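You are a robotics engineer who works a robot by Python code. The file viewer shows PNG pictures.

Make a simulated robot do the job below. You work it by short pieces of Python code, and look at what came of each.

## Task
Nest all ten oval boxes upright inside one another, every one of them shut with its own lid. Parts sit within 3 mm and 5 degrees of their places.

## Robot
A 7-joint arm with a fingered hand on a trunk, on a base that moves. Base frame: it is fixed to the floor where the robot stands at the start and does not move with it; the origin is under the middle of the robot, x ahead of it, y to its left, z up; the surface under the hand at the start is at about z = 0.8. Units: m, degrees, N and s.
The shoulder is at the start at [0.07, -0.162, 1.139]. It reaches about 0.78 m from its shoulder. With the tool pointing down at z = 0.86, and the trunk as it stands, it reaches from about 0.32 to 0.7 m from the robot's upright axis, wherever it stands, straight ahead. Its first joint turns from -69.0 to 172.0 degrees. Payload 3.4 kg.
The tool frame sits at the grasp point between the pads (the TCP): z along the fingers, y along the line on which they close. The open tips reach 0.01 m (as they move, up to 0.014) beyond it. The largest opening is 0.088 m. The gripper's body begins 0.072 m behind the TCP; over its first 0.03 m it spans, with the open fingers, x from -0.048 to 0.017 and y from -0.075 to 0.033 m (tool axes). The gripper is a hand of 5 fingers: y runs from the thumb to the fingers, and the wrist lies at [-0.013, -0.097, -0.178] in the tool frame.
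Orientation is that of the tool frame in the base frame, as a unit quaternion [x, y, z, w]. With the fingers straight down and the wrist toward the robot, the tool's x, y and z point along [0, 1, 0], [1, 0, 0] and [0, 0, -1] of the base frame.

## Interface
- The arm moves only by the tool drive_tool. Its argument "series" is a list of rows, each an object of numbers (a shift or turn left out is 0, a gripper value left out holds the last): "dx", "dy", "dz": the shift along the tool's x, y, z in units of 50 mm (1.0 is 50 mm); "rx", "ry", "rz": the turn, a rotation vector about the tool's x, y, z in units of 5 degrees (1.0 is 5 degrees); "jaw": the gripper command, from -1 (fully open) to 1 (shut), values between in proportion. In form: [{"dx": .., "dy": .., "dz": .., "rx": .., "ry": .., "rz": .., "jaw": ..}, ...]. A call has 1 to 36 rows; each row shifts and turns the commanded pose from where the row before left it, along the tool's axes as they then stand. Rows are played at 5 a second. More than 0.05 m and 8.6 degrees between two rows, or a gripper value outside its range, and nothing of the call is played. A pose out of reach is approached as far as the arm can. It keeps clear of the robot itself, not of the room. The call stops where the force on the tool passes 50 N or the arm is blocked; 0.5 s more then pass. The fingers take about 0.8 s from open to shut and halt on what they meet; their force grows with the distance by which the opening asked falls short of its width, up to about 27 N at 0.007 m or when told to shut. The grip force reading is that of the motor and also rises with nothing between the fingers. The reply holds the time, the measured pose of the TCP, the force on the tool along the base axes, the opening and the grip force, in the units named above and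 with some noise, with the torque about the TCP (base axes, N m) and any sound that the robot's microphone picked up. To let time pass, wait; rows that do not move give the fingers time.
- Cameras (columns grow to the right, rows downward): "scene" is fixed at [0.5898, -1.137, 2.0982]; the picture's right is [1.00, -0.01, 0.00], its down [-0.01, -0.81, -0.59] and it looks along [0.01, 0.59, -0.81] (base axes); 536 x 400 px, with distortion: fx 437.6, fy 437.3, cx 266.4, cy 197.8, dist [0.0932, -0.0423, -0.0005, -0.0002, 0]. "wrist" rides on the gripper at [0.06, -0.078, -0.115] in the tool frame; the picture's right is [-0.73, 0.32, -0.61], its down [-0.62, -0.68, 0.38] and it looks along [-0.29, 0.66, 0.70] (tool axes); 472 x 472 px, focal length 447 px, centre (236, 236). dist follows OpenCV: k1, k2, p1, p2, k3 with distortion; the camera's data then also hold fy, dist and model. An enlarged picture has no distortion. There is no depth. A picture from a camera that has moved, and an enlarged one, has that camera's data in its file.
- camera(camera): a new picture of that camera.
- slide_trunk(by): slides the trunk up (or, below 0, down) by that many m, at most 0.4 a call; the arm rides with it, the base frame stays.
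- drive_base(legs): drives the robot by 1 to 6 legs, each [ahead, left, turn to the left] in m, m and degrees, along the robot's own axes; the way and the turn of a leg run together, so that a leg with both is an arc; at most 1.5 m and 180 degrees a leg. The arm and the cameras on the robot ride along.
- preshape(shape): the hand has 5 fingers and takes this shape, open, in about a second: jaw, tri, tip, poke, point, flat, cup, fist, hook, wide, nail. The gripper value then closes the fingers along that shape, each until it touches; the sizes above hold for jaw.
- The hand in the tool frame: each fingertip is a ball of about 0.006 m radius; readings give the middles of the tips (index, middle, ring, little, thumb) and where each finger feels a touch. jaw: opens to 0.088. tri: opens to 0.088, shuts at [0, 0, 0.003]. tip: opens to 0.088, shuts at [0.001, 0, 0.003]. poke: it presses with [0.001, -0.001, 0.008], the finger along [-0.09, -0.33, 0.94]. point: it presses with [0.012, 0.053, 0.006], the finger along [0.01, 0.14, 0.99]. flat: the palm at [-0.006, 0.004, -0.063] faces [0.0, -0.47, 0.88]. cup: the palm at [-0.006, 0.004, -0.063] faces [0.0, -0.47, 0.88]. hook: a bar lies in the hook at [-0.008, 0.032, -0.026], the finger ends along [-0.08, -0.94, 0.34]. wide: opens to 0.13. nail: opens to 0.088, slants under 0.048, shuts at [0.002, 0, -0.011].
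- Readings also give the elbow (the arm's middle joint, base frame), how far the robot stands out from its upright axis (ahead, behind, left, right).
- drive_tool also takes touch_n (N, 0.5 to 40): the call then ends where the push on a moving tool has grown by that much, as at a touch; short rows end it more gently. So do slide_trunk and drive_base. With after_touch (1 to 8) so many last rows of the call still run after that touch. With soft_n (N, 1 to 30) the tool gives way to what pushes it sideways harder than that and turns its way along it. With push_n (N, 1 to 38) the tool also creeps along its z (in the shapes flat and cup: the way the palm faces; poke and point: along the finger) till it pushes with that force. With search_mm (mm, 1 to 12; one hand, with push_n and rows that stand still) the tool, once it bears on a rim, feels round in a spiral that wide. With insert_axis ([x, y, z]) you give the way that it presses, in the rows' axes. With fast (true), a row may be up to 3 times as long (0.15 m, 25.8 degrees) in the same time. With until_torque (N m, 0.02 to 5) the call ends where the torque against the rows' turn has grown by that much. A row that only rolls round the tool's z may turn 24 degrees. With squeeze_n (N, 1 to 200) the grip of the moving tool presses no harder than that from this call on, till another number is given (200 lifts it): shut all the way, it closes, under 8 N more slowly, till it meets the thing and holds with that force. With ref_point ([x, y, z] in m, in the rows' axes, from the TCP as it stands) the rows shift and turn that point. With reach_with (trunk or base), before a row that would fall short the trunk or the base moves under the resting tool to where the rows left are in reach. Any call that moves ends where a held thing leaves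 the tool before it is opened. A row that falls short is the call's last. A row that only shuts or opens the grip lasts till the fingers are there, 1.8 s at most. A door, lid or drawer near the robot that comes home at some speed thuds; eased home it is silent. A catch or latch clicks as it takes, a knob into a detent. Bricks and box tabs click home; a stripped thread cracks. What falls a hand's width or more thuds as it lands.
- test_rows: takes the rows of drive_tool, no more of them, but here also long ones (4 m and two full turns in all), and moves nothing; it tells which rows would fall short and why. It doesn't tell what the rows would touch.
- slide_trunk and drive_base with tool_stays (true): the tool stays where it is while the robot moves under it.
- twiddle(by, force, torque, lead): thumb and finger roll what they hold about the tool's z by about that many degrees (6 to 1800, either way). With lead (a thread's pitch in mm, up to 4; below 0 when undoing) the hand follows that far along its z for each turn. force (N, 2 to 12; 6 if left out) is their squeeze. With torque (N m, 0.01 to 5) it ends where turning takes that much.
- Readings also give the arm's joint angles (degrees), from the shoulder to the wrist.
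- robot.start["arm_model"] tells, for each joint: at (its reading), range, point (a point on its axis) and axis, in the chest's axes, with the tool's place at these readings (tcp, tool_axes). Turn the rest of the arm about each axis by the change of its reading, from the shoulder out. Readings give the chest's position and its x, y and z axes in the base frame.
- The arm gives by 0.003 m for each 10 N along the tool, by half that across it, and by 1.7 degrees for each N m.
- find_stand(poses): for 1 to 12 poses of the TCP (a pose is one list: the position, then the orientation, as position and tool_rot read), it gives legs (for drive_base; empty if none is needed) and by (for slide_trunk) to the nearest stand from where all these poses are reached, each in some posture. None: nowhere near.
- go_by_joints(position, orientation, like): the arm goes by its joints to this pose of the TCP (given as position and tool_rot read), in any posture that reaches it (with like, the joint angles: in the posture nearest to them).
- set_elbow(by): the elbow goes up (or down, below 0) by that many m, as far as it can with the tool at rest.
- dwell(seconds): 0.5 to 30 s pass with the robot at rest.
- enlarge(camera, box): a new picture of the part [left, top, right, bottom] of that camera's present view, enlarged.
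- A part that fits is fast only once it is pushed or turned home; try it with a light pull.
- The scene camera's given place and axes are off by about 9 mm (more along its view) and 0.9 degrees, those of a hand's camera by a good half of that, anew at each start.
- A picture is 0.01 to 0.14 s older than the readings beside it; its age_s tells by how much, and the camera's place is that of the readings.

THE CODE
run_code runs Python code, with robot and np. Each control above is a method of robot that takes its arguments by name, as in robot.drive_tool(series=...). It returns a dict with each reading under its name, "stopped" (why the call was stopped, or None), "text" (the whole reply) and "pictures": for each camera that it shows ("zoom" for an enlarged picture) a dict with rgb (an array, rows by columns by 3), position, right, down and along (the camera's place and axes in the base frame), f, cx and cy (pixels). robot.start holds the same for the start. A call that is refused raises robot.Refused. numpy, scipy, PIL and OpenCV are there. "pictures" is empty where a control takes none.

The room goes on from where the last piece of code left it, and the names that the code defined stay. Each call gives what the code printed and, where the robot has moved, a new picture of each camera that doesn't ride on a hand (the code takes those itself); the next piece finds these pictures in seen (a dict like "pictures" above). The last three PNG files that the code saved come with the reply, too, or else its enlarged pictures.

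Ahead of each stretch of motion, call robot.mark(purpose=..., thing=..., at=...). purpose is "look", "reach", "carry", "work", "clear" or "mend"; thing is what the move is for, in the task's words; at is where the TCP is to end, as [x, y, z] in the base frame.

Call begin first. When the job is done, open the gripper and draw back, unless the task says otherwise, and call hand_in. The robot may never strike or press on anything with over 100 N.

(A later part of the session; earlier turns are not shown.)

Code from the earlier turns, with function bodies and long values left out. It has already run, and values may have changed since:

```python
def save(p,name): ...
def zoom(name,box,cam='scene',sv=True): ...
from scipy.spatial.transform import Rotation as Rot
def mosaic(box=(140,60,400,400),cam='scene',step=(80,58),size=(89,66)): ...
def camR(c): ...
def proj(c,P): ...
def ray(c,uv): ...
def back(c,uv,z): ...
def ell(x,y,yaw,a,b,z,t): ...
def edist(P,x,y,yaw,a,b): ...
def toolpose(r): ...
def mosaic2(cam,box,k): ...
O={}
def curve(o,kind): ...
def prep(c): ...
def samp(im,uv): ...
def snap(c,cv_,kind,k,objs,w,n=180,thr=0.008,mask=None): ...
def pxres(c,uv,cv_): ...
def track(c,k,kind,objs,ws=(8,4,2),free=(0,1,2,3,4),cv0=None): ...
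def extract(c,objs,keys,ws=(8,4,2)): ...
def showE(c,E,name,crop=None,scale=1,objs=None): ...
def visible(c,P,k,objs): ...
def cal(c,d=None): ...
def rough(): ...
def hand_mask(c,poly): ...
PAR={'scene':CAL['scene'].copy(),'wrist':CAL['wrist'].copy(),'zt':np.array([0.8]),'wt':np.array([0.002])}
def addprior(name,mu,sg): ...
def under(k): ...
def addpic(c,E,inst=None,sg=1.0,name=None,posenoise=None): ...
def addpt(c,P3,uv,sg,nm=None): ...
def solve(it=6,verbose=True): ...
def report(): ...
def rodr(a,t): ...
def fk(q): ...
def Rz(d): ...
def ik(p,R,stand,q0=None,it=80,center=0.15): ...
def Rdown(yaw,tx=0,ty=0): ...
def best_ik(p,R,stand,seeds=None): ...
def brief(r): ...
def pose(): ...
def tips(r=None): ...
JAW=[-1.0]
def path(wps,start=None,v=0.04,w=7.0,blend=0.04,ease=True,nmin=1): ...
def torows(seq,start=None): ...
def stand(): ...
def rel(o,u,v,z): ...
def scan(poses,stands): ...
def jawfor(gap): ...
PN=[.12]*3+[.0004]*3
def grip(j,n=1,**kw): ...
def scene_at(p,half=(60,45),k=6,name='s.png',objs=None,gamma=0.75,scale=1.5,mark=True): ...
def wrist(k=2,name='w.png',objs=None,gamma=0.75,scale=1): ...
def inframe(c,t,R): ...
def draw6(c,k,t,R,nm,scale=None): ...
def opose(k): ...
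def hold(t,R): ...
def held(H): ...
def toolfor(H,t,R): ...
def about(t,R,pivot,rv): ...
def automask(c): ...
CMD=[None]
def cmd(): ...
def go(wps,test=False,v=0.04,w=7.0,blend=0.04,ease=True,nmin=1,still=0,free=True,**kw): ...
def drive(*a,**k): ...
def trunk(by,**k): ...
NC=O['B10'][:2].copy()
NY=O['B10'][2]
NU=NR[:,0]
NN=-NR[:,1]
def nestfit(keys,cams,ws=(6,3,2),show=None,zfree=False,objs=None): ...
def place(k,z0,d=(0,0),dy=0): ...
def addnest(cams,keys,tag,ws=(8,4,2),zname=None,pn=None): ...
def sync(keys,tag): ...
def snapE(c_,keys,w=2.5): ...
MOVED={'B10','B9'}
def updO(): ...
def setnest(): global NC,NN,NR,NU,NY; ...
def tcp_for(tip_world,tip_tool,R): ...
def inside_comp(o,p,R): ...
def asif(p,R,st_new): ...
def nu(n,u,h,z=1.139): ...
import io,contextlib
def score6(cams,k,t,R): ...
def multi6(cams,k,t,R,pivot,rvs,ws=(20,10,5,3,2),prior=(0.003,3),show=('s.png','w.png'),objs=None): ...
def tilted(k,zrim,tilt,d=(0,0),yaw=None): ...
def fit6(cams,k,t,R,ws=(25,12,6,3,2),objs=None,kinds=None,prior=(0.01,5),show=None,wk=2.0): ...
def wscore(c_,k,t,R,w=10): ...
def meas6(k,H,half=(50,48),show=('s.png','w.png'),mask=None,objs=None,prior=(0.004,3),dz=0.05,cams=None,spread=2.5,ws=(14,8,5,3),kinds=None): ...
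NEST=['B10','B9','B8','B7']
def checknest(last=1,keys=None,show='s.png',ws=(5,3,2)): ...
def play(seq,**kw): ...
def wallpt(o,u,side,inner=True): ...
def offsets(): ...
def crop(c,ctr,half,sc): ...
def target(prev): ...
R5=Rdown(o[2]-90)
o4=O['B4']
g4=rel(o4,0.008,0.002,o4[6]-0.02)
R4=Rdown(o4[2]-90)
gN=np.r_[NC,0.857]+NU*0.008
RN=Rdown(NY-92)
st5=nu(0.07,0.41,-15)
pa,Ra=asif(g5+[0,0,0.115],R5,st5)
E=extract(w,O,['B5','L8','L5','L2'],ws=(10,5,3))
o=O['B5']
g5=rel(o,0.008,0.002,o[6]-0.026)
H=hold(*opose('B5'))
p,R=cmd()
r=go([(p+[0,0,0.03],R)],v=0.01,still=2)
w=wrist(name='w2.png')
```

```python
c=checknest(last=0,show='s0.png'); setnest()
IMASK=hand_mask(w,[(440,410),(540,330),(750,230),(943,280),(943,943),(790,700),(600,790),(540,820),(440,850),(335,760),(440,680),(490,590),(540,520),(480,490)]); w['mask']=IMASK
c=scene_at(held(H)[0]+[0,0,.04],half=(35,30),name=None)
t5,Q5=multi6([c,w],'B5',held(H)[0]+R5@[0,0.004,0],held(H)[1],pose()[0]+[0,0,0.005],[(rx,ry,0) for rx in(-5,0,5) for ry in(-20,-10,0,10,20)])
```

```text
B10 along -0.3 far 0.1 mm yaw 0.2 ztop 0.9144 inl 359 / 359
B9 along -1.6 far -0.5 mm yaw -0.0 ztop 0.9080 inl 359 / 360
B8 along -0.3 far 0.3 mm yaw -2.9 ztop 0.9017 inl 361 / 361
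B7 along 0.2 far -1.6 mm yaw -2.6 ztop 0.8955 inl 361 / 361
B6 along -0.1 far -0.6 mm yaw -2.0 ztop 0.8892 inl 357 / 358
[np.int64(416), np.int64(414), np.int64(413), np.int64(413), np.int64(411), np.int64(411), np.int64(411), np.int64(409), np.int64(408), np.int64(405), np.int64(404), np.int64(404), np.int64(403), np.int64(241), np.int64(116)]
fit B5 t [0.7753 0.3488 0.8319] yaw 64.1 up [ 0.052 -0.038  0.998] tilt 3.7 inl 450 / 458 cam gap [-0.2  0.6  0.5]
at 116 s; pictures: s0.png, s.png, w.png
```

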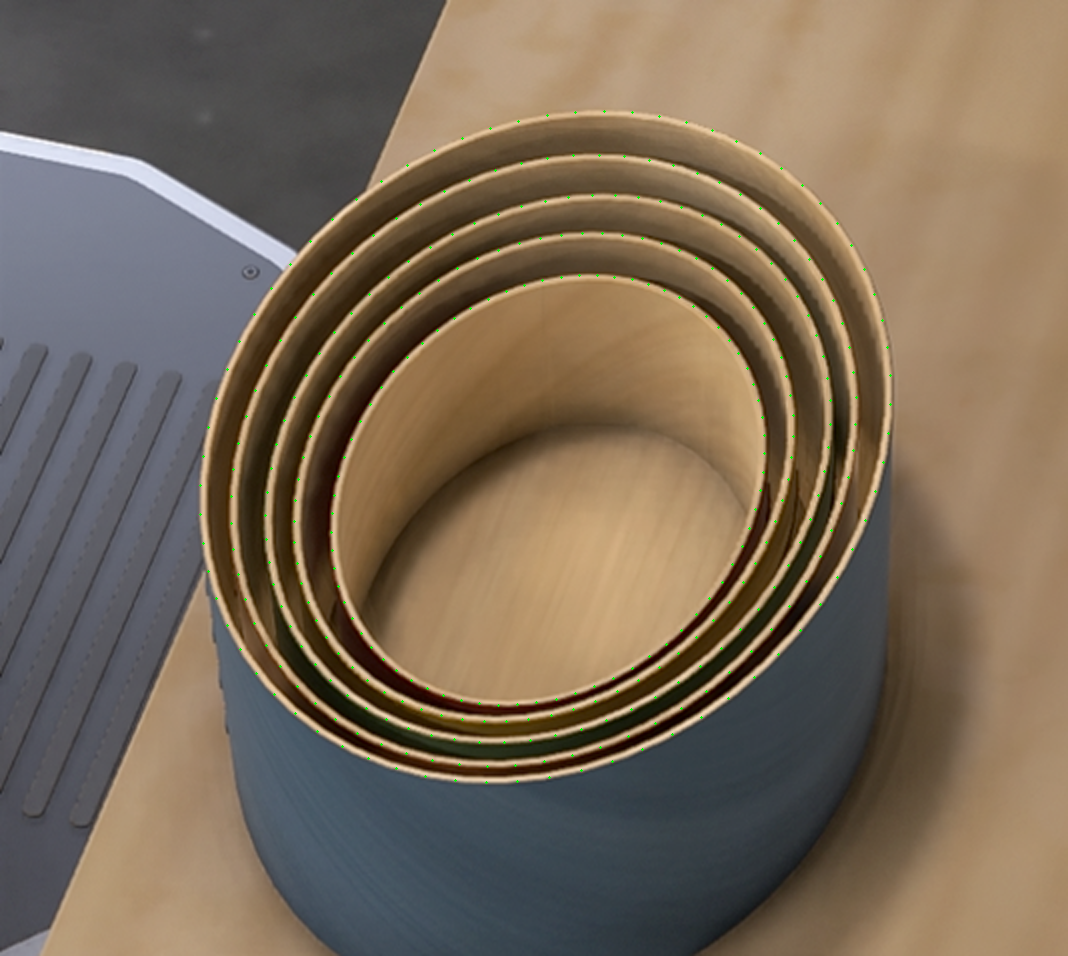

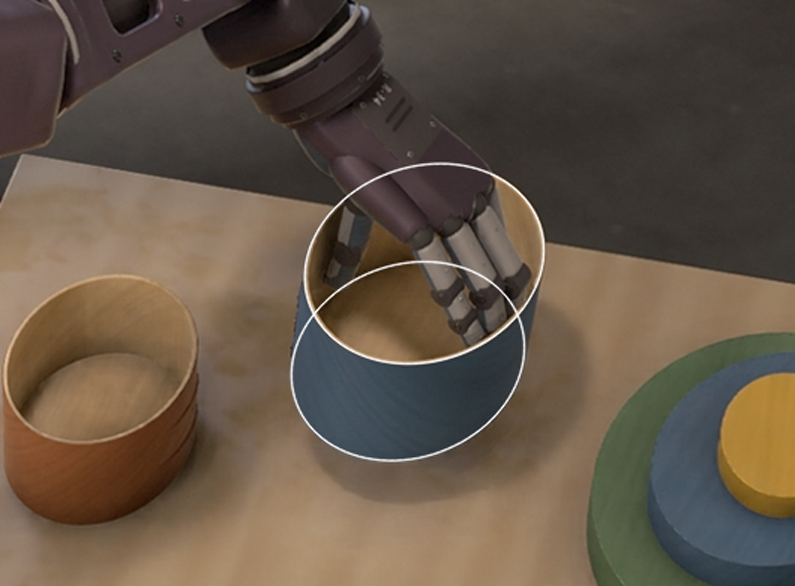

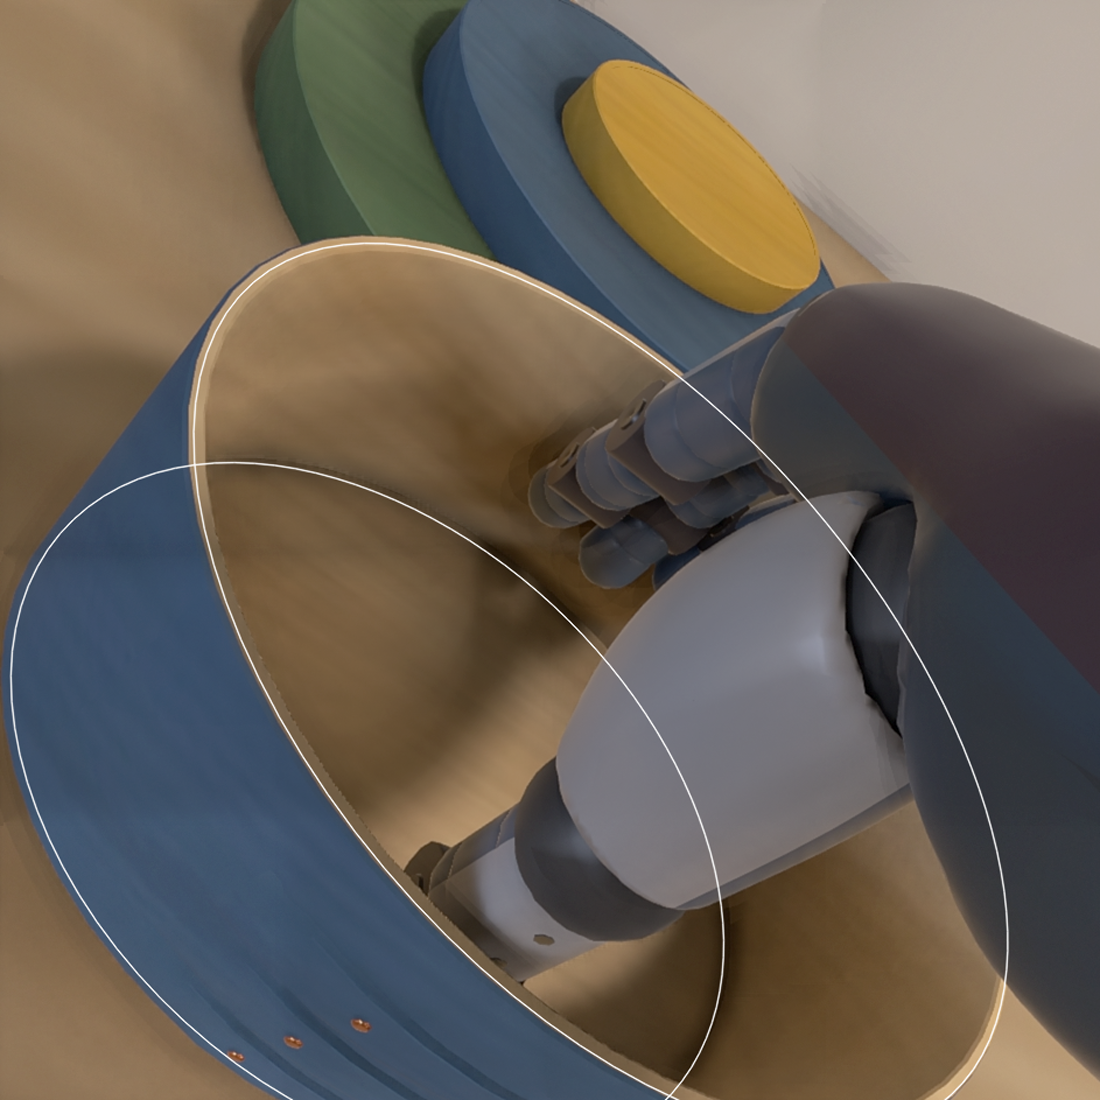

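```python
for i,k in enumerate(NEST):
    a,b,h=PAR['s'+k]; z0=PAR['zt'][0]+0.0041*i; O[k][3:]=[a,b,z0,z0+h]
with contextlib.redirect_stdout(io.StringIO()): c=checknest(last=0,show='s0.png')
setnest(); offsets(); FL=0.0041
H=hold(t5,Q5); Ct,Yt,Zt=target('B6')
WP=[toolfor(H,np.r_[t5[:2]*0.75+Ct*0.25,0.942],Rz(67)),toolfor(H,np.r_[Ct,0.945],Rz(Yt)),toolfor(H,np.r_[Ct,0.902],Rz(Yt))]
go(WP,test=True,v=0.035,blend=0.04); r=go(WP,v=0.035,w=4,blend=0.04,still=2); print(r['fingertips'])
t5,Q5,c,w=meas6('B5',H,mask=IMASK,half=(42,42),spread=2); print(held(H)[0],Ct,Yt)
```

```text
B10 abs 0.0 0.0 yaw 0.0
B9 abs -1.2 -0.7 yaw -0.3  rel -1.2 -0.7 |1.4| yaw -0.3
B8 abs 0.1 0.1 yaw -3.2  rel 1.3 0.8 |1.5| yaw -2.9
B7 abs 0.7 -1.8 yaw -2.8  rel 0.6 -1.9 |2.0| yaw 0.4
B6 abs 0.2 -0.7 yaw -2.2  rel -0.5 1.1 |1.2| yaw 0.6
20 every row is in reach
t 121.5 stop None p [0.5228, -0.1173, 0.9358] yaw -18.0 zaxis [ 0.062 -0.034 -0.998] F [-0.7, 0.4, -0.8] T [0.0, 0.01, 0.0] gap 0.0817 ff 0.0
   q [117.0, 88.4, -124.0, 113.0, -116.7, 48.5, -142.2] base [0.1773, 0.3726, -15.1] chest [0.1764, 0.3744, 1.1383] {'mean force': [-0.04, -0.1, -0.7], 'touch': [None, [-0.0083, 0.0564, -0.0098], [-0.0239, 0.0569, -0.0135], None, [0.0026, -0.0448, 0.002]], "joints allow a turn about the tool's z of": [70.0, -10.0]}
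   rows 22 err mm [-3.4  1.1  0.5] deg [-0.37 -0.38 -0.32]
[[0.0048, 0.0481, 0.0036], [-0.0093, 0.0465, 0.0044], [-0.0229, 0.0486, 0.0009], [-0.0362, 0.0469, -0.0145], [-0.0003, -0.0387, 0.0038]]
[173, 171, 171, 171, 171, 171, 171]
fit B5 t [ 0.5253 -0.1279  0.9037] yaw 73.9 up [-0.002 -0.018  1.   ] tilt 1.0 inl 444 / 492 cam gap [0.  0.4 0.1]
[ 0.52470086 -0.12745345  0.90256832] [ 0.52789192 -0.1283387 ] 74.61786396235965
at 122 s; pictures: scene, s0.png, s.png, w.png
```

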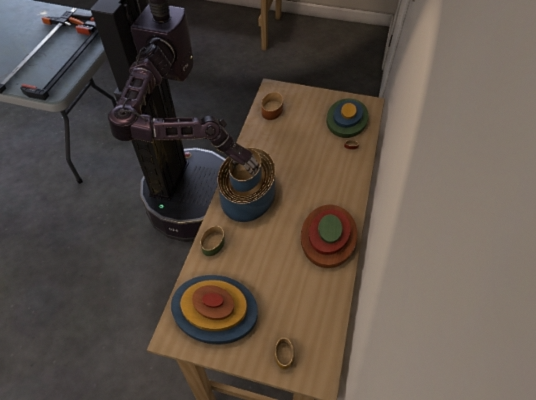

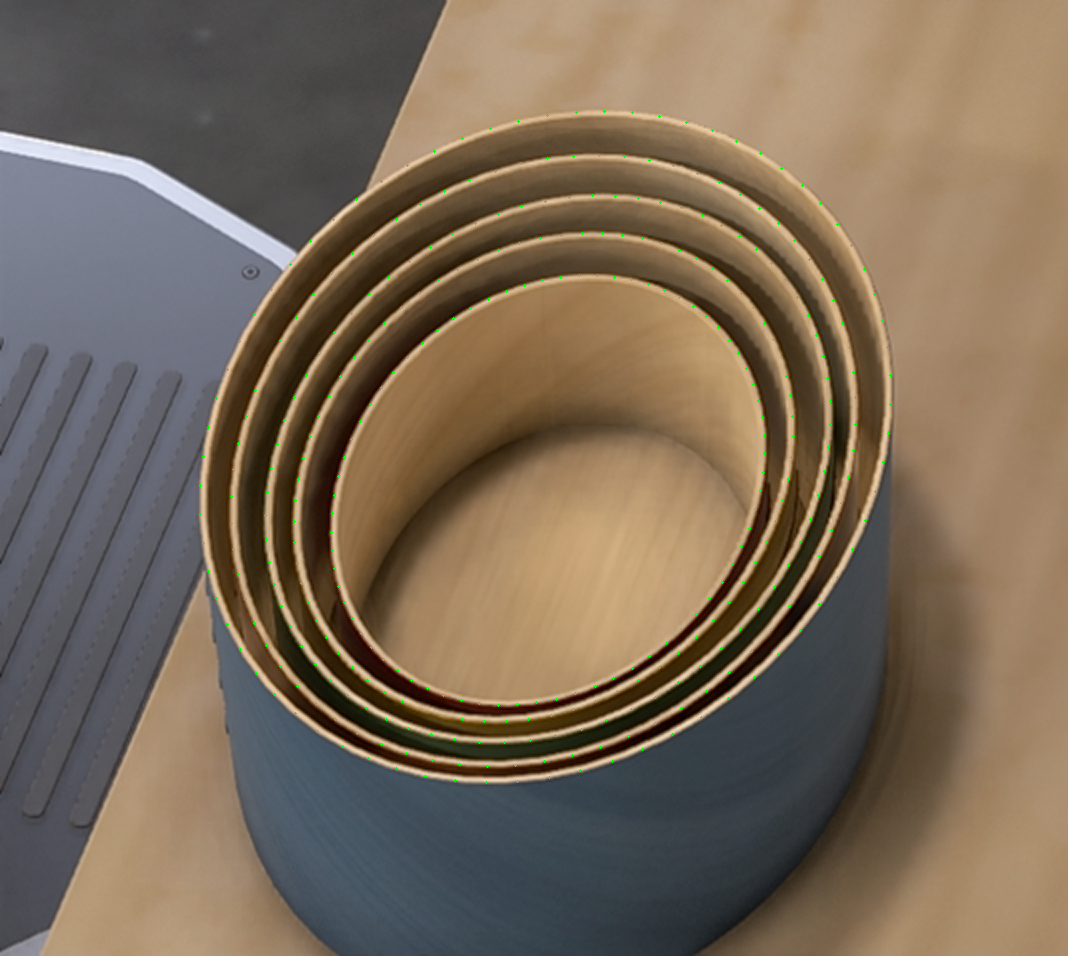

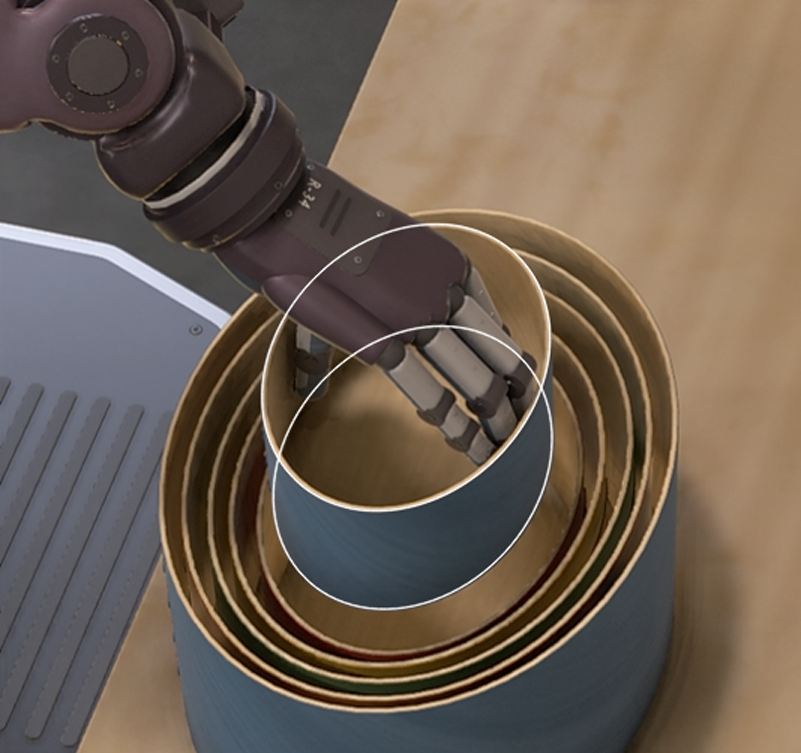

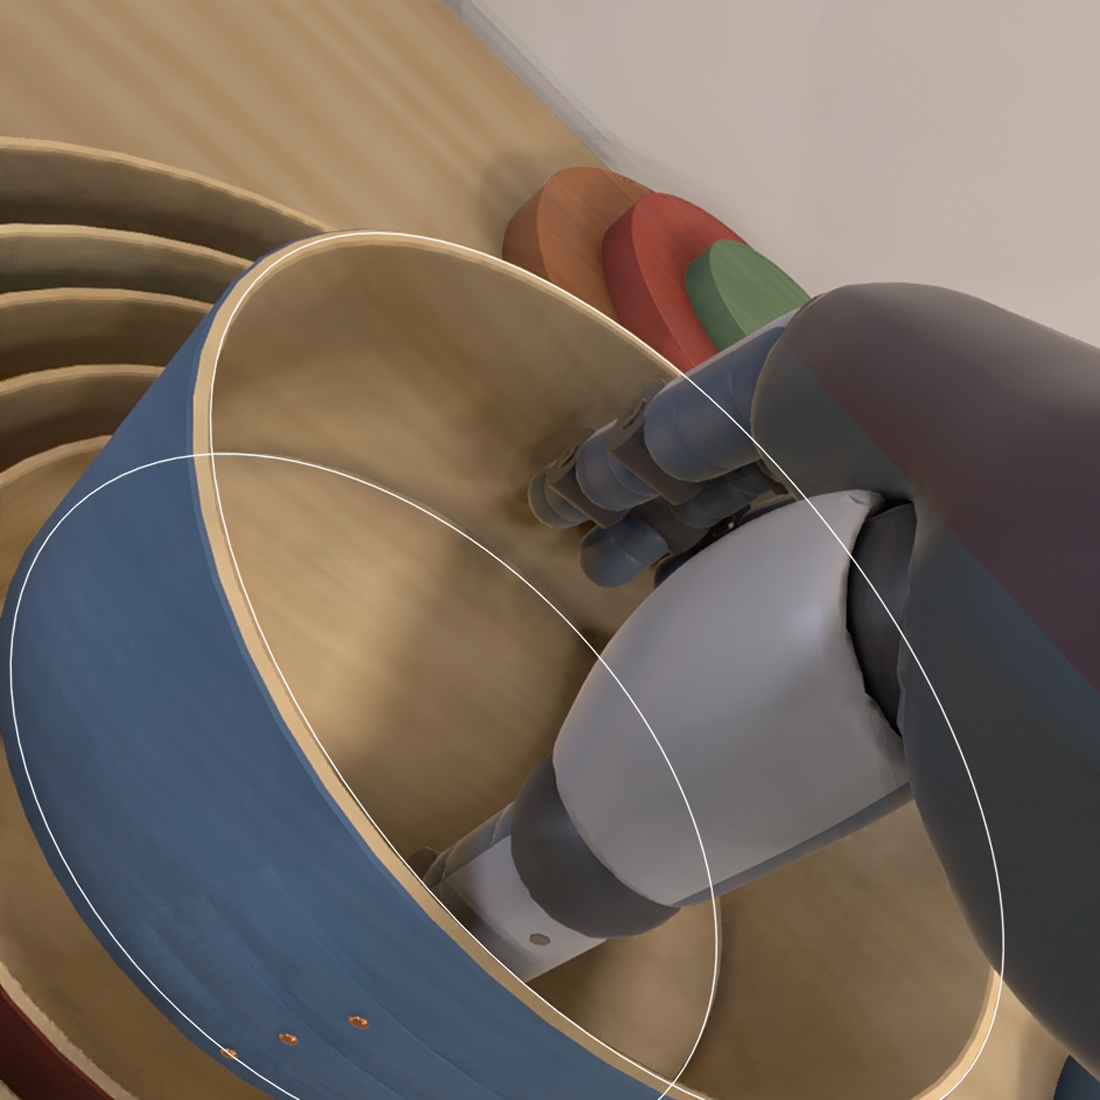

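```python
def go(wps,test=False,v=0.04,w=7.0,blend=0.04,ease=True,nmin=1,still=0,free=True,**kw):
    start=cmd(); seq=path(wps,start=start,v=v,w=w,blend=blend,ease=ease,nmin=nmin); rows=torows(seq,start)+[dict(dx=0.0) for _ in range(still)]
    if test: print(len(rows),robot.test_rows(series=rows[:36])['text'].split('\nfingertips')[0]); return
    for i in range(0,len(rows),36):
        r=robot.drive_tool(series=rows[i:i+36],**kw)
        if r['stopped']: break
    JAW[0]=seq[-1][2]; brief(r); p,R=pose(); e=p-seq[-1][0]; er=Rot.from_matrix(R@seq[-1][1].T).as_rotvec()
    print('   rows',len(rows),'err mm',np.round(e*1000,1),'deg',np.round(np.degrees(er),2))
    if r['stopped'] or any(k in kw for k in('push_n','soft_n')): CMD[0]=(p,R)
    else:
        g=0.65 if free else 0; CMD[0]=(seq[-1][0]+g*e*(np.linalg.norm(e)<0.006),Rot.from_rotvec(g*er*(np.linalg.norm(er)<0.02)).as_matrix()@seq[-1][1])
    return r
p,R=pose(); CMD[0]=(p+[0.0006,-0.0002,0],R); H=hold(t5,Q5)
r=go([toolfor(H,np.r_[Ct,Zt+0.012],Rz(Yt)),toolfor(H,np.r_[Ct,Zt-0.0005],Rz(Yt))],v=0.013,w=3,still=2)
def addk(k): a,b,h=PAR['s'+k]; O[k]=np.r_[Ct,Yt,a,b,Zt,Zt+h]; NEST.append(k)
addk('B5'); c=checknest(); offsets()
```

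```text
t 124.4 stop None p [0.5263, -0.1166, 0.8527] yaw -17.5 zaxis [ 0.064 -0.047 -0.997] F [0.7, 1.0, 3.2] T [-0.02, -0.05, -0.05] gap 0.0816 ff 0.0
   q [103.8, 83.0, -128.9, 108.7, -133.7, 34.4, -126.5] base [0.1773, 0.3726, -15.1] chest [0.1762, 0.3749, 1.1383] {'mean force': [0.09, 0.38, 3.13], 'touch': [None, [-0.0094, 0.0569, -0.0103], [-0.0247, 0.0571, -0.0128], None, [0.0025, -0.0448, 0.0023]], "joints allow a turn about the tool's z of": [120.0, -10.0]}
   rows 11 err mm [0.9 0.6 0.6] deg [ 0.24 -0.25 -0.21]
B10 along 0.0 far 0.0 mm yaw -0.1 ztop 0.9141 inl 331 / 337
B9 along -1.2 far -0.6 mm yaw -0.4 ztop 0.9076 inl 328 / 329
B8 along 0.1 far 0.1 mm yaw -3.2 ztop 0.9012 inl 333 / 341
B7 along 0.7 far -1.8 mm yaw -2.8 ztop 0.8950 inl 332 / 337
B6 along 0.3 far -0.8 mm yaw -2.3 ztop 0.8888 inl 319 / 323
B5 along 1.6 far -0.1 mm yaw -1.6 ztop 0.8820 inl 287 / 297
B10 abs 0.0 0.0 yaw -0.1
B9 abs -1.2 -0.6 yaw -0.4  rel -1.2 -0.7 |1.4| yaw -0.3
B8 abs 0.1 0.1 yaw -3.2  rel 1.3 0.8 |1.5| yaw -2.9
B7 abs 0.7 -1.8 yaw -2.8  rel 0.6 -2.0 |2.0| yaw 0.4
B6 abs 0.3 -0.8 yaw -2.3  rel -0.4 1.1 |1.2| yaw 0.6
B5 abs 1.6 -0.1 yaw -1.6  rel 1.3 0.6 |1.5| yaw 0.6
at 124 s; pictures: scene, s.png
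```

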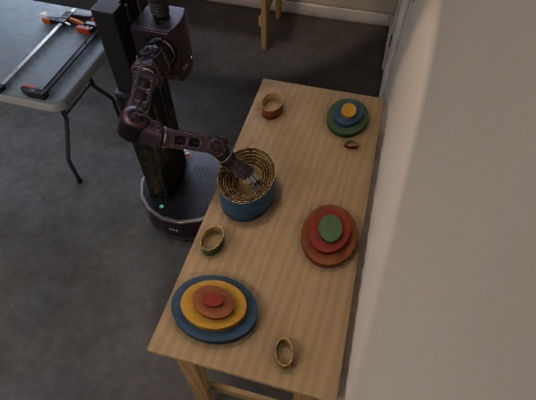

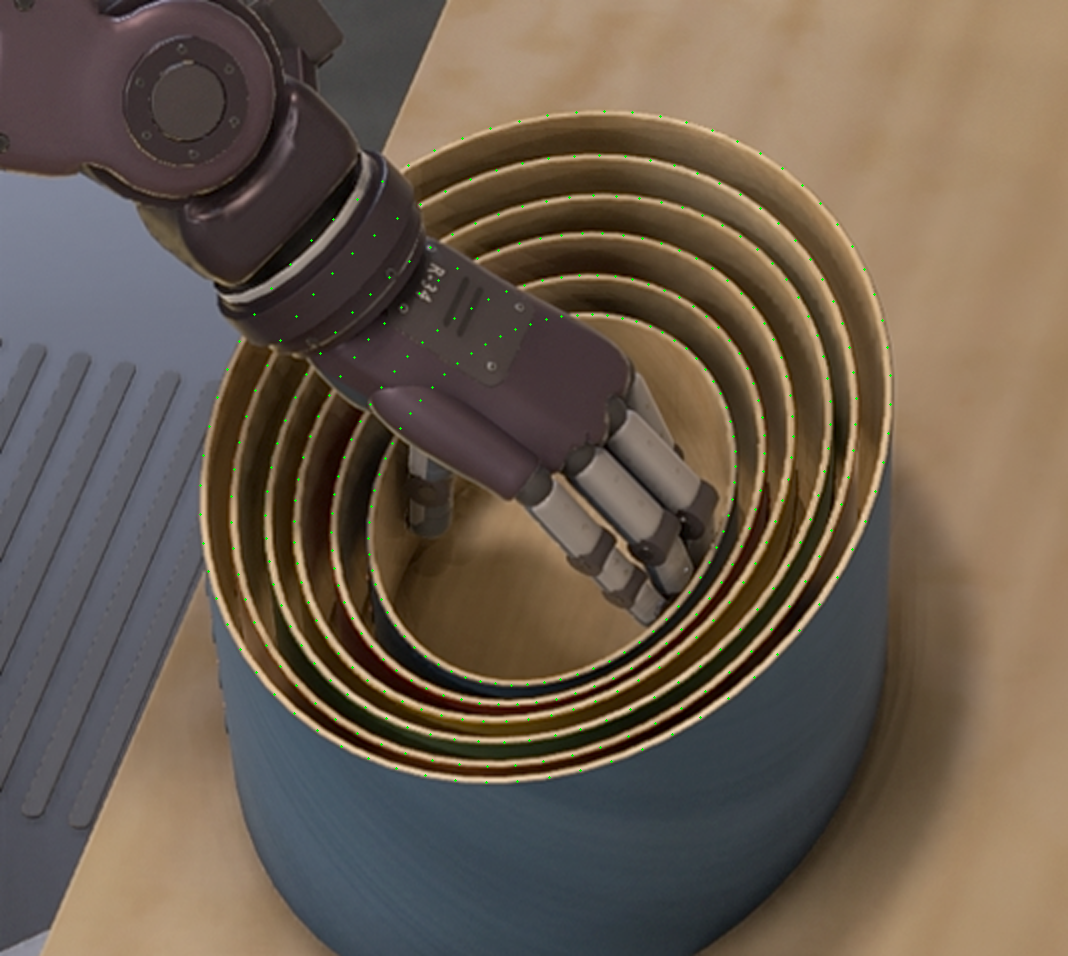

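```python
robot.mark(purpose='clear',thing='blue box 5',at=(cmd()[0]+[0,0,0.09]).tolist())
p,R=cmd(); q_=p+NN*0.0015-NU*0.001+[0,0,0.0007]; r=play([(q_,R,JAW[0])]+[(q_,R,jawfor(0.05))]*3,squeeze_n=200); c=checknest(); offsets()
```

```text
t 125.7 stop None p [0.5263, -0.1176, 0.8521] yaw -17.5 zaxis [ 0.064 -0.047 -0.997] F [0.3, 0.2, -0.6] T [0.02, 0.0, 0.03] gap 0.0484 ff 0.0
   q [103.7, 82.8, -128.8, 108.1, -133.3, 34.1, -126.9] base [0.1774, 0.3725, -15.1] chest [0.1764, 0.3744, 1.1383] {'mean force': [-0.08, -0.14, 0.18], "joints allow a turn about the tool's z of": [120.0, -10.0]}
   tips [[0.0048, 0.0312, 0.0031], [-0.0086, 0.0316, 0.0031], [-0.0222, 0.032, -0.0001], [-0.0363, 0.033, -0.0107], [0.0003, -0.029, 0.0031]]
B10 along 0.1 far 0.0 mm yaw -0.1 ztop 0.9141 inl 326 / 334
B9 along -1.1 far -0.6 mm yaw -0.4 ztop 0.9076 inl 331 / 331
B8 along 0.1 far 0.1 mm yaw -3.3 ztop 0.9012 inl 327 / 336
B7 along 0.4 far -1.8 mm yaw -2.8 ztop 0.8950 inl 328 / 332
B6 along -0.6 far -0.5 mm yaw -2.3 ztop 0.8888 inl 318 / 320
B5 along 0.1 far -1.0 mm yaw -1.3 ztop 0.8820 inl 293 / 296
B10 abs 0.1 0.0 yaw -0.1
B9 abs -1.1 -0.6 yaw -0.4  rel -1.2 -0.7 |1.4| yaw -0.3
B8 abs 0.1 0.1 yaw -3.3  rel 1.3 0.8 |1.5| yaw -2.9
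B7 abs 0.4 -1.8 yaw -2.8  rel 0.3 -1.9 |1.9| yaw 0.5
B6 abs -0.6 -0.5 yaw -2.3  rel -1.0 1.3 |1.6| yaw 0.5
B5 abs 0.1 -1.0 yaw -1.3  rel 0.7 -0.5 |0.9| yaw 1.0
at 126 s; pictures: scene, s.png
```

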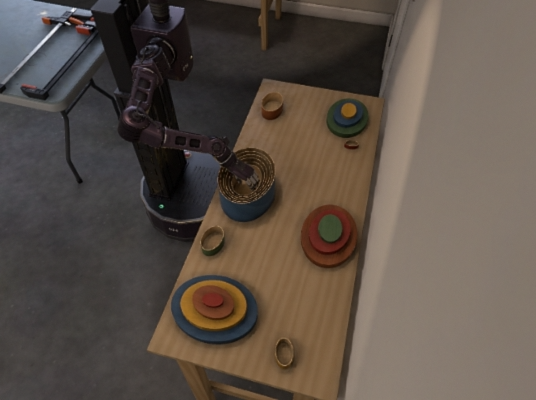

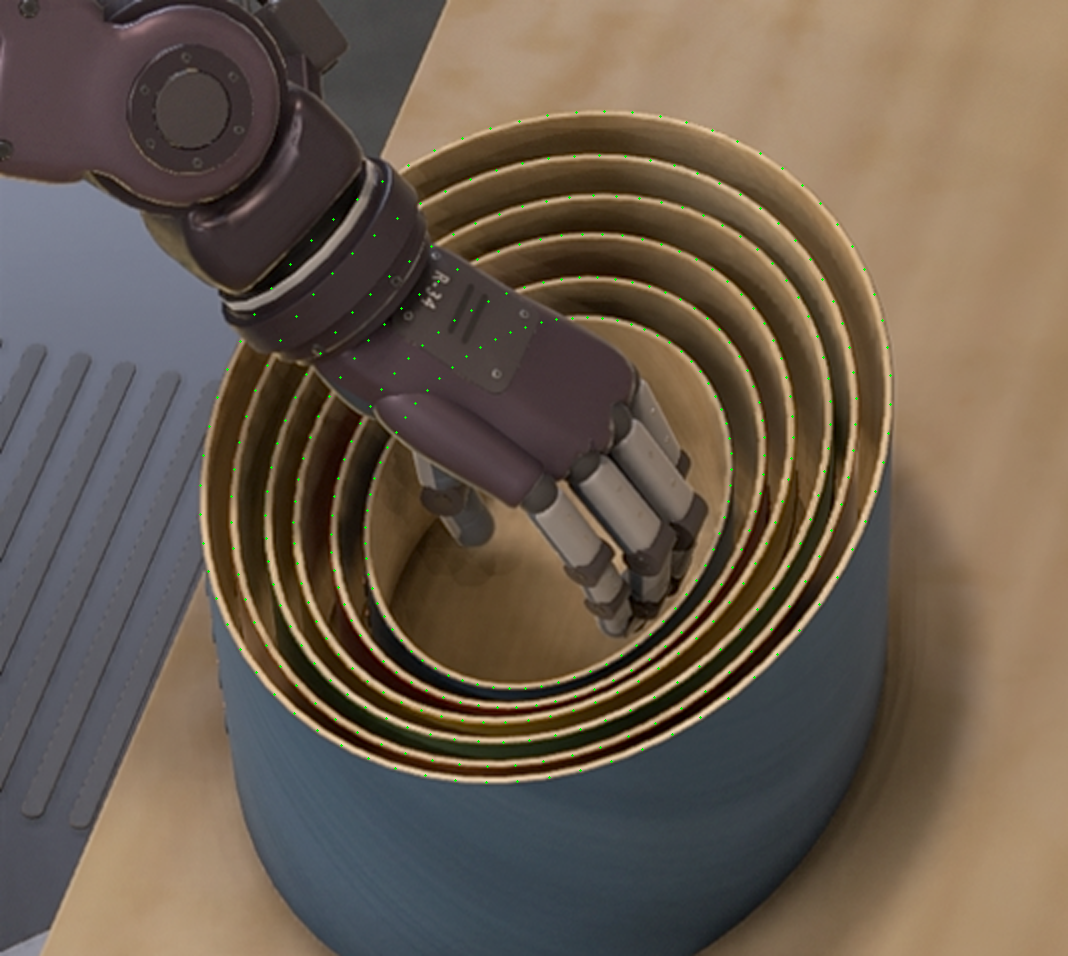

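```python
o=O['B4']; g4=rel(o,0.009,0.003,o[6]-0.020); R4=Rdown(o[2]-90); p,R=cmd()
robot.mark(purpose='reach',thing='orange box 4',at=g4.tolist())
WP=[(p+[0,0,0.10],R,jawfor(0.045)),(np.r_[g4[:2],0.94],R4,jawfor(0.028)),(g4+[0,0,0.045],R4)]
go(WP,test=True,v=0.04,blend=0.035); r=go(WP,v=0.04,blend=0.035,still=2)
w=wrist(k=2,objs={'B4':O['B4']}); print(r['fingertips'])
```

```text
18 every row is in reach
t 130.9 stop None p [0.6245, 0.3377, 0.8756] yaw -18.2 zaxis [-0.001  0.002 -1.   ] F [0.3, 0.1, -0.3] T [0.01, 0.0, -0.03] gap 0.0257 ff 0.1
   q [106.5, -0.4, -124.3, 111.3, -122.4, 70.3, -53.4] base [0.1773, 0.3726, -15.1] chest [0.178, 0.3735, 1.139] {'mean force': [-0.02, 0.0, -0.01], "joints allow a turn about the tool's z of": [70.0, -80.0]}
   rows 20 err mm [-0.9  0.  -0.8] deg [0.09 0.07 0.22]
[[0.0052, 0.0201, 0.0041], [-0.0098, 0.0199, 0.0041], [-0.0238, 0.0211, -0.0002], [-0.0355, 0.0228, -0.01], [0.0005, -0.0204, 0.0031]]
at 131 s; pictures: scene, w.png
```

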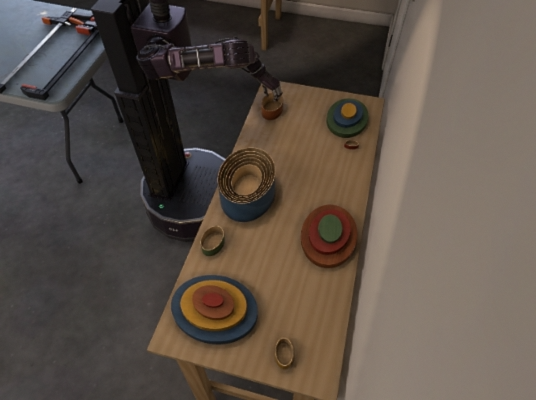

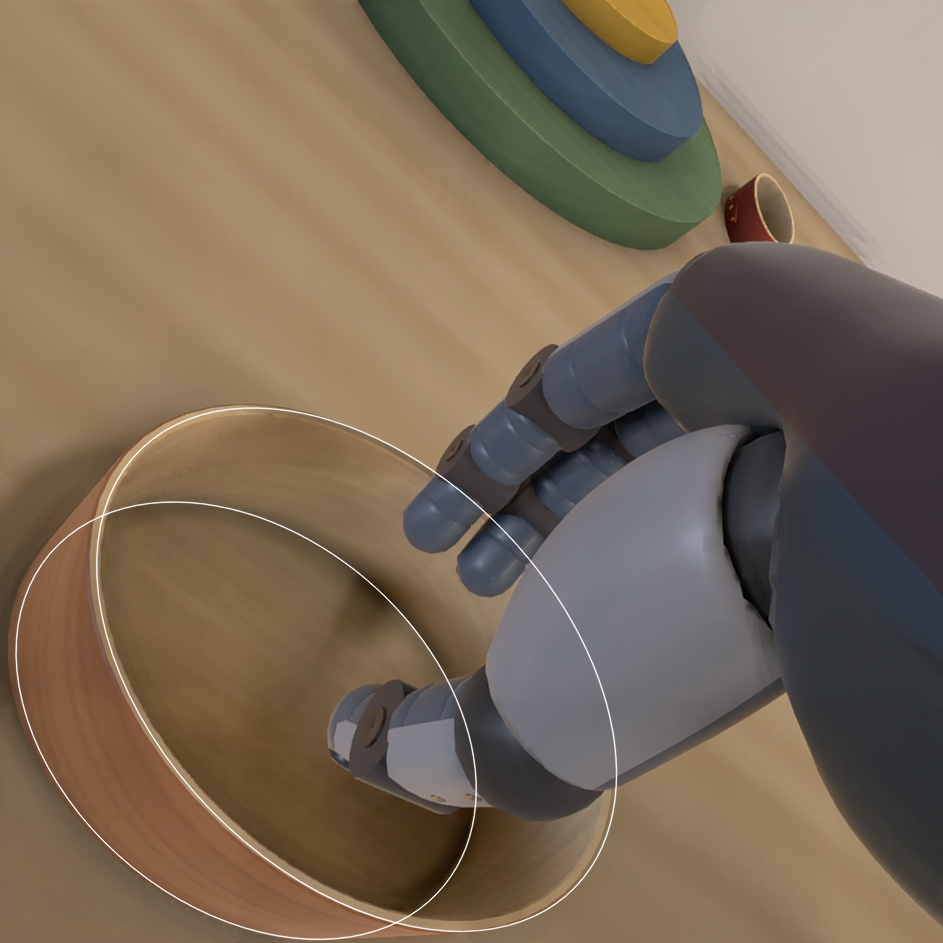

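```python
w['raw']['mask']=w['mask']=hand_mask(w,[(395,520),(440,430),(530,340),(750,230),(943,280),(943,943),(790,700),(610,800),(560,830),(430,820),(320,750),(340,680),(470,665),(500,600),(450,590)])
E=extract(w,O,['B4','L8','L5','L2','B1'],ws=(10,5,3)); addpic(w,E,posenoise=PN,sg=1.2); SD=solve(3); updO()
o=O['B4']; g4=rel(o,0.009,0.003,o[6]-0.020); MOVED.add('B4')
r=go([(g4,R4)],v=0.02,still=1); r=grip(jawfor(0.062),n=1,squeeze_n=1)
H=hold(*opose('B4')); robot.mark(purpose='carry',thing='orange box 4',at=np.r_[NC,0.855].tolist())
p,R=cmd(); r=go([(p+[0,0,0.03],R)],v=0.01,still=2); print(r['fingertips'])
w=wrist(name=None); c=scene_at(held(H)[0]+[0,0,.04],half=(32,28),name=None)
IMASK=hand_mask(w,[(420,450),(540,330),(750,230),(943,280),(943,943),(790,700),(600,790),(540,820),(420,830),(310,740),(440,660),(490,590),(450,550)]); w['mask']=IMASK
t4,Q4=multi6([c,w],'B4',*held(H),pose()[0]+[0,0,0.005],[(rx,ry,0) for rx in(-5,0,5) for ry in(-8,0,8)])
```

```text
cost 652.5
scene [-0.7477  0.2296  0.1948  0.0057 -0.0078 -0.0031] +- [0.0307 0.0407 0.0426 0.0013 0.0009 0.0016]
wrist [-0.1788 -0.291  -0.2476  0.0057  0.0038 -0.0046] +- [0.0621 0.0598 0.0594 0.0003 0.0003 0.0004]
zt [0.8] +- [0.0004]
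wt [0.0016] +- [0.]
t 132.2 stop None p [0.6242, 0.3384, 0.8314] yaw -18.2 zaxis [-0.002 -0.001 -1.   ] F [0.2, 0.9, 0.3] T [0.01, -0.03, -0.01] gap 0.0256 ff 0.0
   q [99.5, -1.8, -127.0, 107.9, -128.6, 70.7, -51.4] base [0.1774, 0.3726, -15.1] chest [0.1781, 0.3736, 1.1389] {"joints allow a turn about the tool's z of": [70.0, -90.0]}
   rows 6 err mm [-1.   0.3  0.1] deg [-0.07  0.09  0.22]
t 133.8 stop None p [0.6238, 0.3373, 0.8322] yaw -18.2 zaxis [ 0.001 -0.002 -1.   ] F [-1.4, 0.4, 1.5] T [-0.03, -0.06, 0.04] gap 0.0627 ff 0.1
   q [99.5, -1.8, -127.0, 108.0, -128.7, 70.9, -51.3] base [0.1773, 0.3726, -15.1] chest [0.1777, 0.3736, 1.1389] {'mean force': [-0.08, 0.11, 0.54], 'touch': [None, [-0.0097, 0.05, -0.0191], [-0.0249, 0.0489, -0.019], None, [-0.002, -0.0333, -0.0164]], "joints allow a turn about the tool's z of": [70.0, -90.0]}
   tips [[0.0047, 0.037, 0.003], [-0.0092, 0.0298, 0.0035], [-0.0232, 0.0356, 0.0004], [-0.0361, 0.0378, -0.0111], [-0.002, -0.0188, 0.004]]
t 135.6 stop None p [0.6241, 0.3379, 0.8621] yaw -18.2 zaxis [-0.001  0.002 -1.   ] F [-0.5, -0.4, 0.8] T [0.01, 0.01, -0.01] gap 0.062 ff 0.4
   q [103.4, -0.4, -124.3, 110.3, -124.9, 71.4, -53.2] base [0.1773, 0.3726, -15.1] chest [0.1781, 0.3735, 1.1389] {'mean force': [0.13, 0.19, -0.29], 'touch': [[0.0074, 0.0458, -0.0099], [-0.0081, 0.0469, -0.0159], [-0.0249, 0.0457, -0.0177], [-0.038, 0.0427, -0.0087], [-0.0009, -0.034, -0.0199]], "joints allow a turn about the tool's z of": [70.0, -100.0]}
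   rows 8 err mm [-0.5 -0.4  0.7] deg [0.14 0.01 0.08]
[[0.0052, 0.035, 0.002], [-0.0086, 0.026, 0.0025], [-0.0226, 0.0316, 0.0012], [-0.035, 0.0368, -0.0107], [-0.0028, -0.0235, 0.005]]
[np.int64(358), np.int64(358), np.int64(354), np.int64(353), np.int64(352), np.int64(352), np.int64(351), np.int64(350), np.int64(349)]
fit B4 t [0.621  0.3258 0.8277] yaw 73.7 up [0.088 0.049 0.995] tilt 5.8 inl 402 / 445 cam gap [0.3 0.4 0.5]
at 136 s; pictures: scene, s.png, w.png
```

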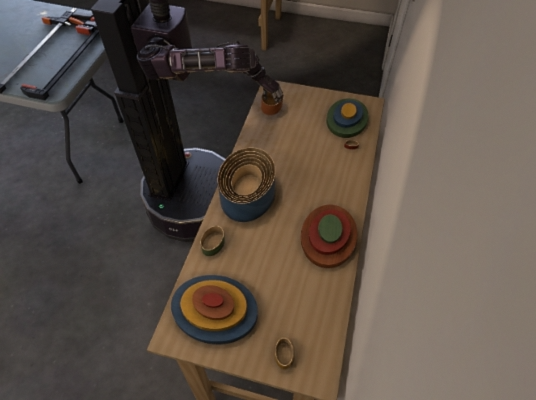

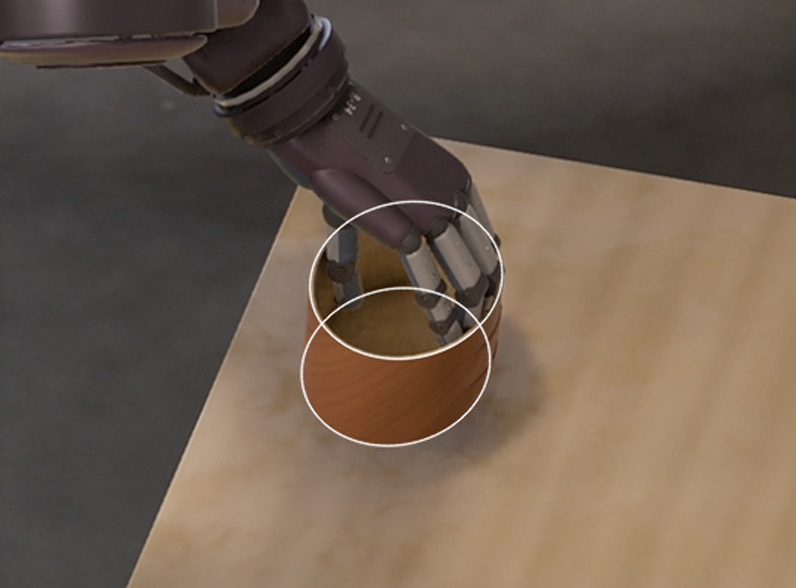

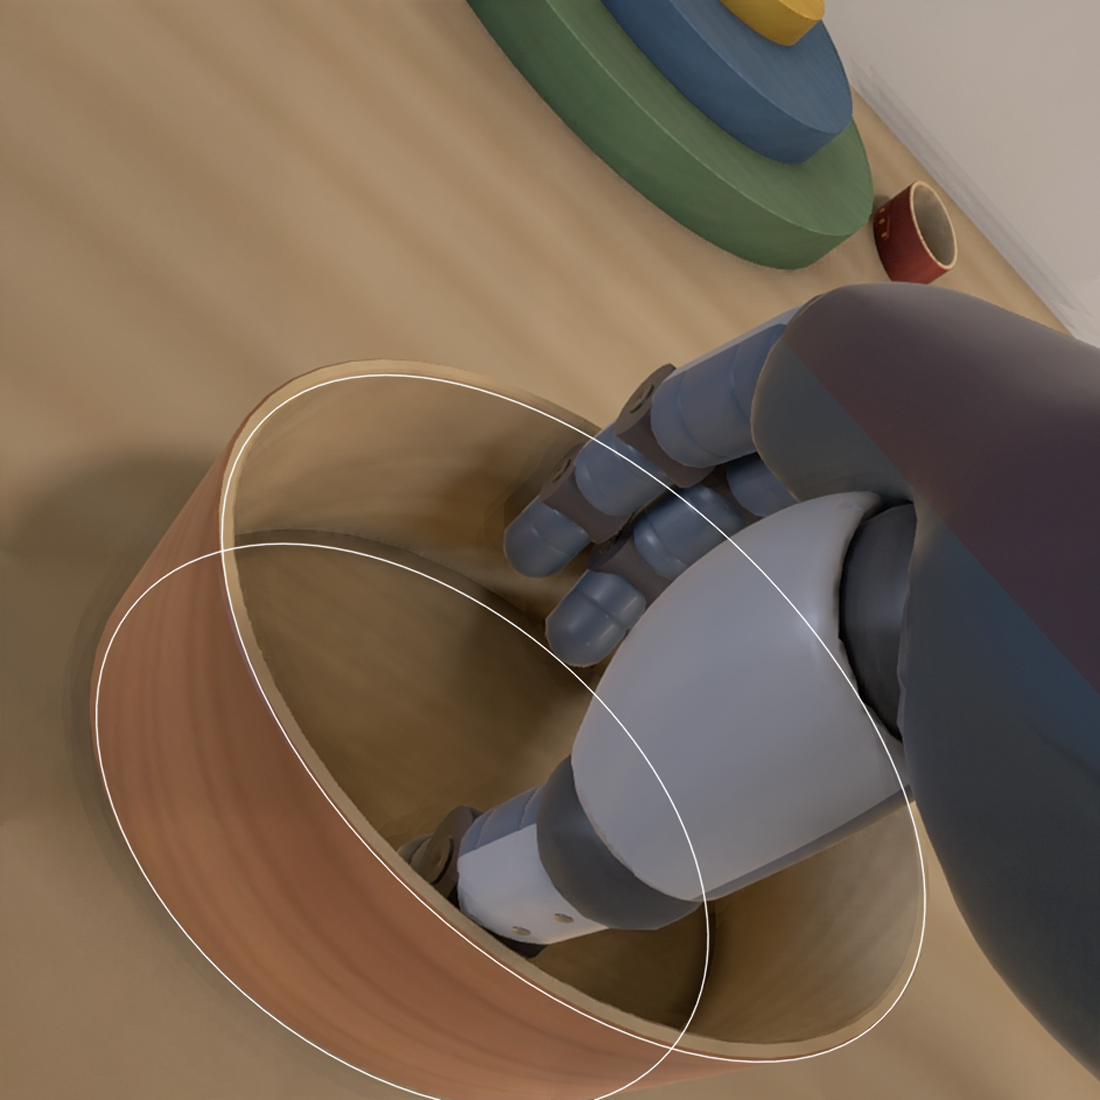

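```python
H=hold(t4,Q4); r=brief(robot.dwell(seconds=1.5)); print(r['fingertips'])
t4,Q4,c,w=meas6('B4',H,mask=IMASK,half=(32,30),spread=3,dz=0.03)
```

```text
t 137.1 stop None p [0.6241, 0.338, 0.862] yaw -18.2 zaxis [-0.002 -0.001 -1.   ] F [-0.4, 0.9, -0.3] T [0.0, -0.04, -0.01] gap 0.062 ff 0.8
   q [103.4, -0.4, -124.4, 110.3, -124.9, 71.4, -53.2] base [0.1773, 0.3726, -15.1] chest [0.1781, 0.3735, 1.1389] {'mean force': [0.12, 0.04, -0.45], 'touch': [[0.007, 0.0459, -0.0102], [-0.0091, 0.0473, -0.0158], [-0.0245, 0.0461, -0.0161], [-0.0392, 0.042, -0.0078], [-0.0015, -0.0356, -0.0196]]}
[[0.0052, 0.035, 0.002], [-0.0086, 0.026, 0.0025], [-0.0226, 0.0316, 0.0012], [-0.035, 0.0368, -0.0107], [-0.0028, -0.0235, 0.005]]
[191, 191, 191, 191, 191, 191, 190]
fit B4 t [0.6216 0.3264 0.828 ] yaw 73.9 up [0.081 0.042 0.996] tilt 5.2 inl 445 / 492 cam gap [0.2 0.9 1.1]
at 137 s; pictures: scene, s.png, w.png
```

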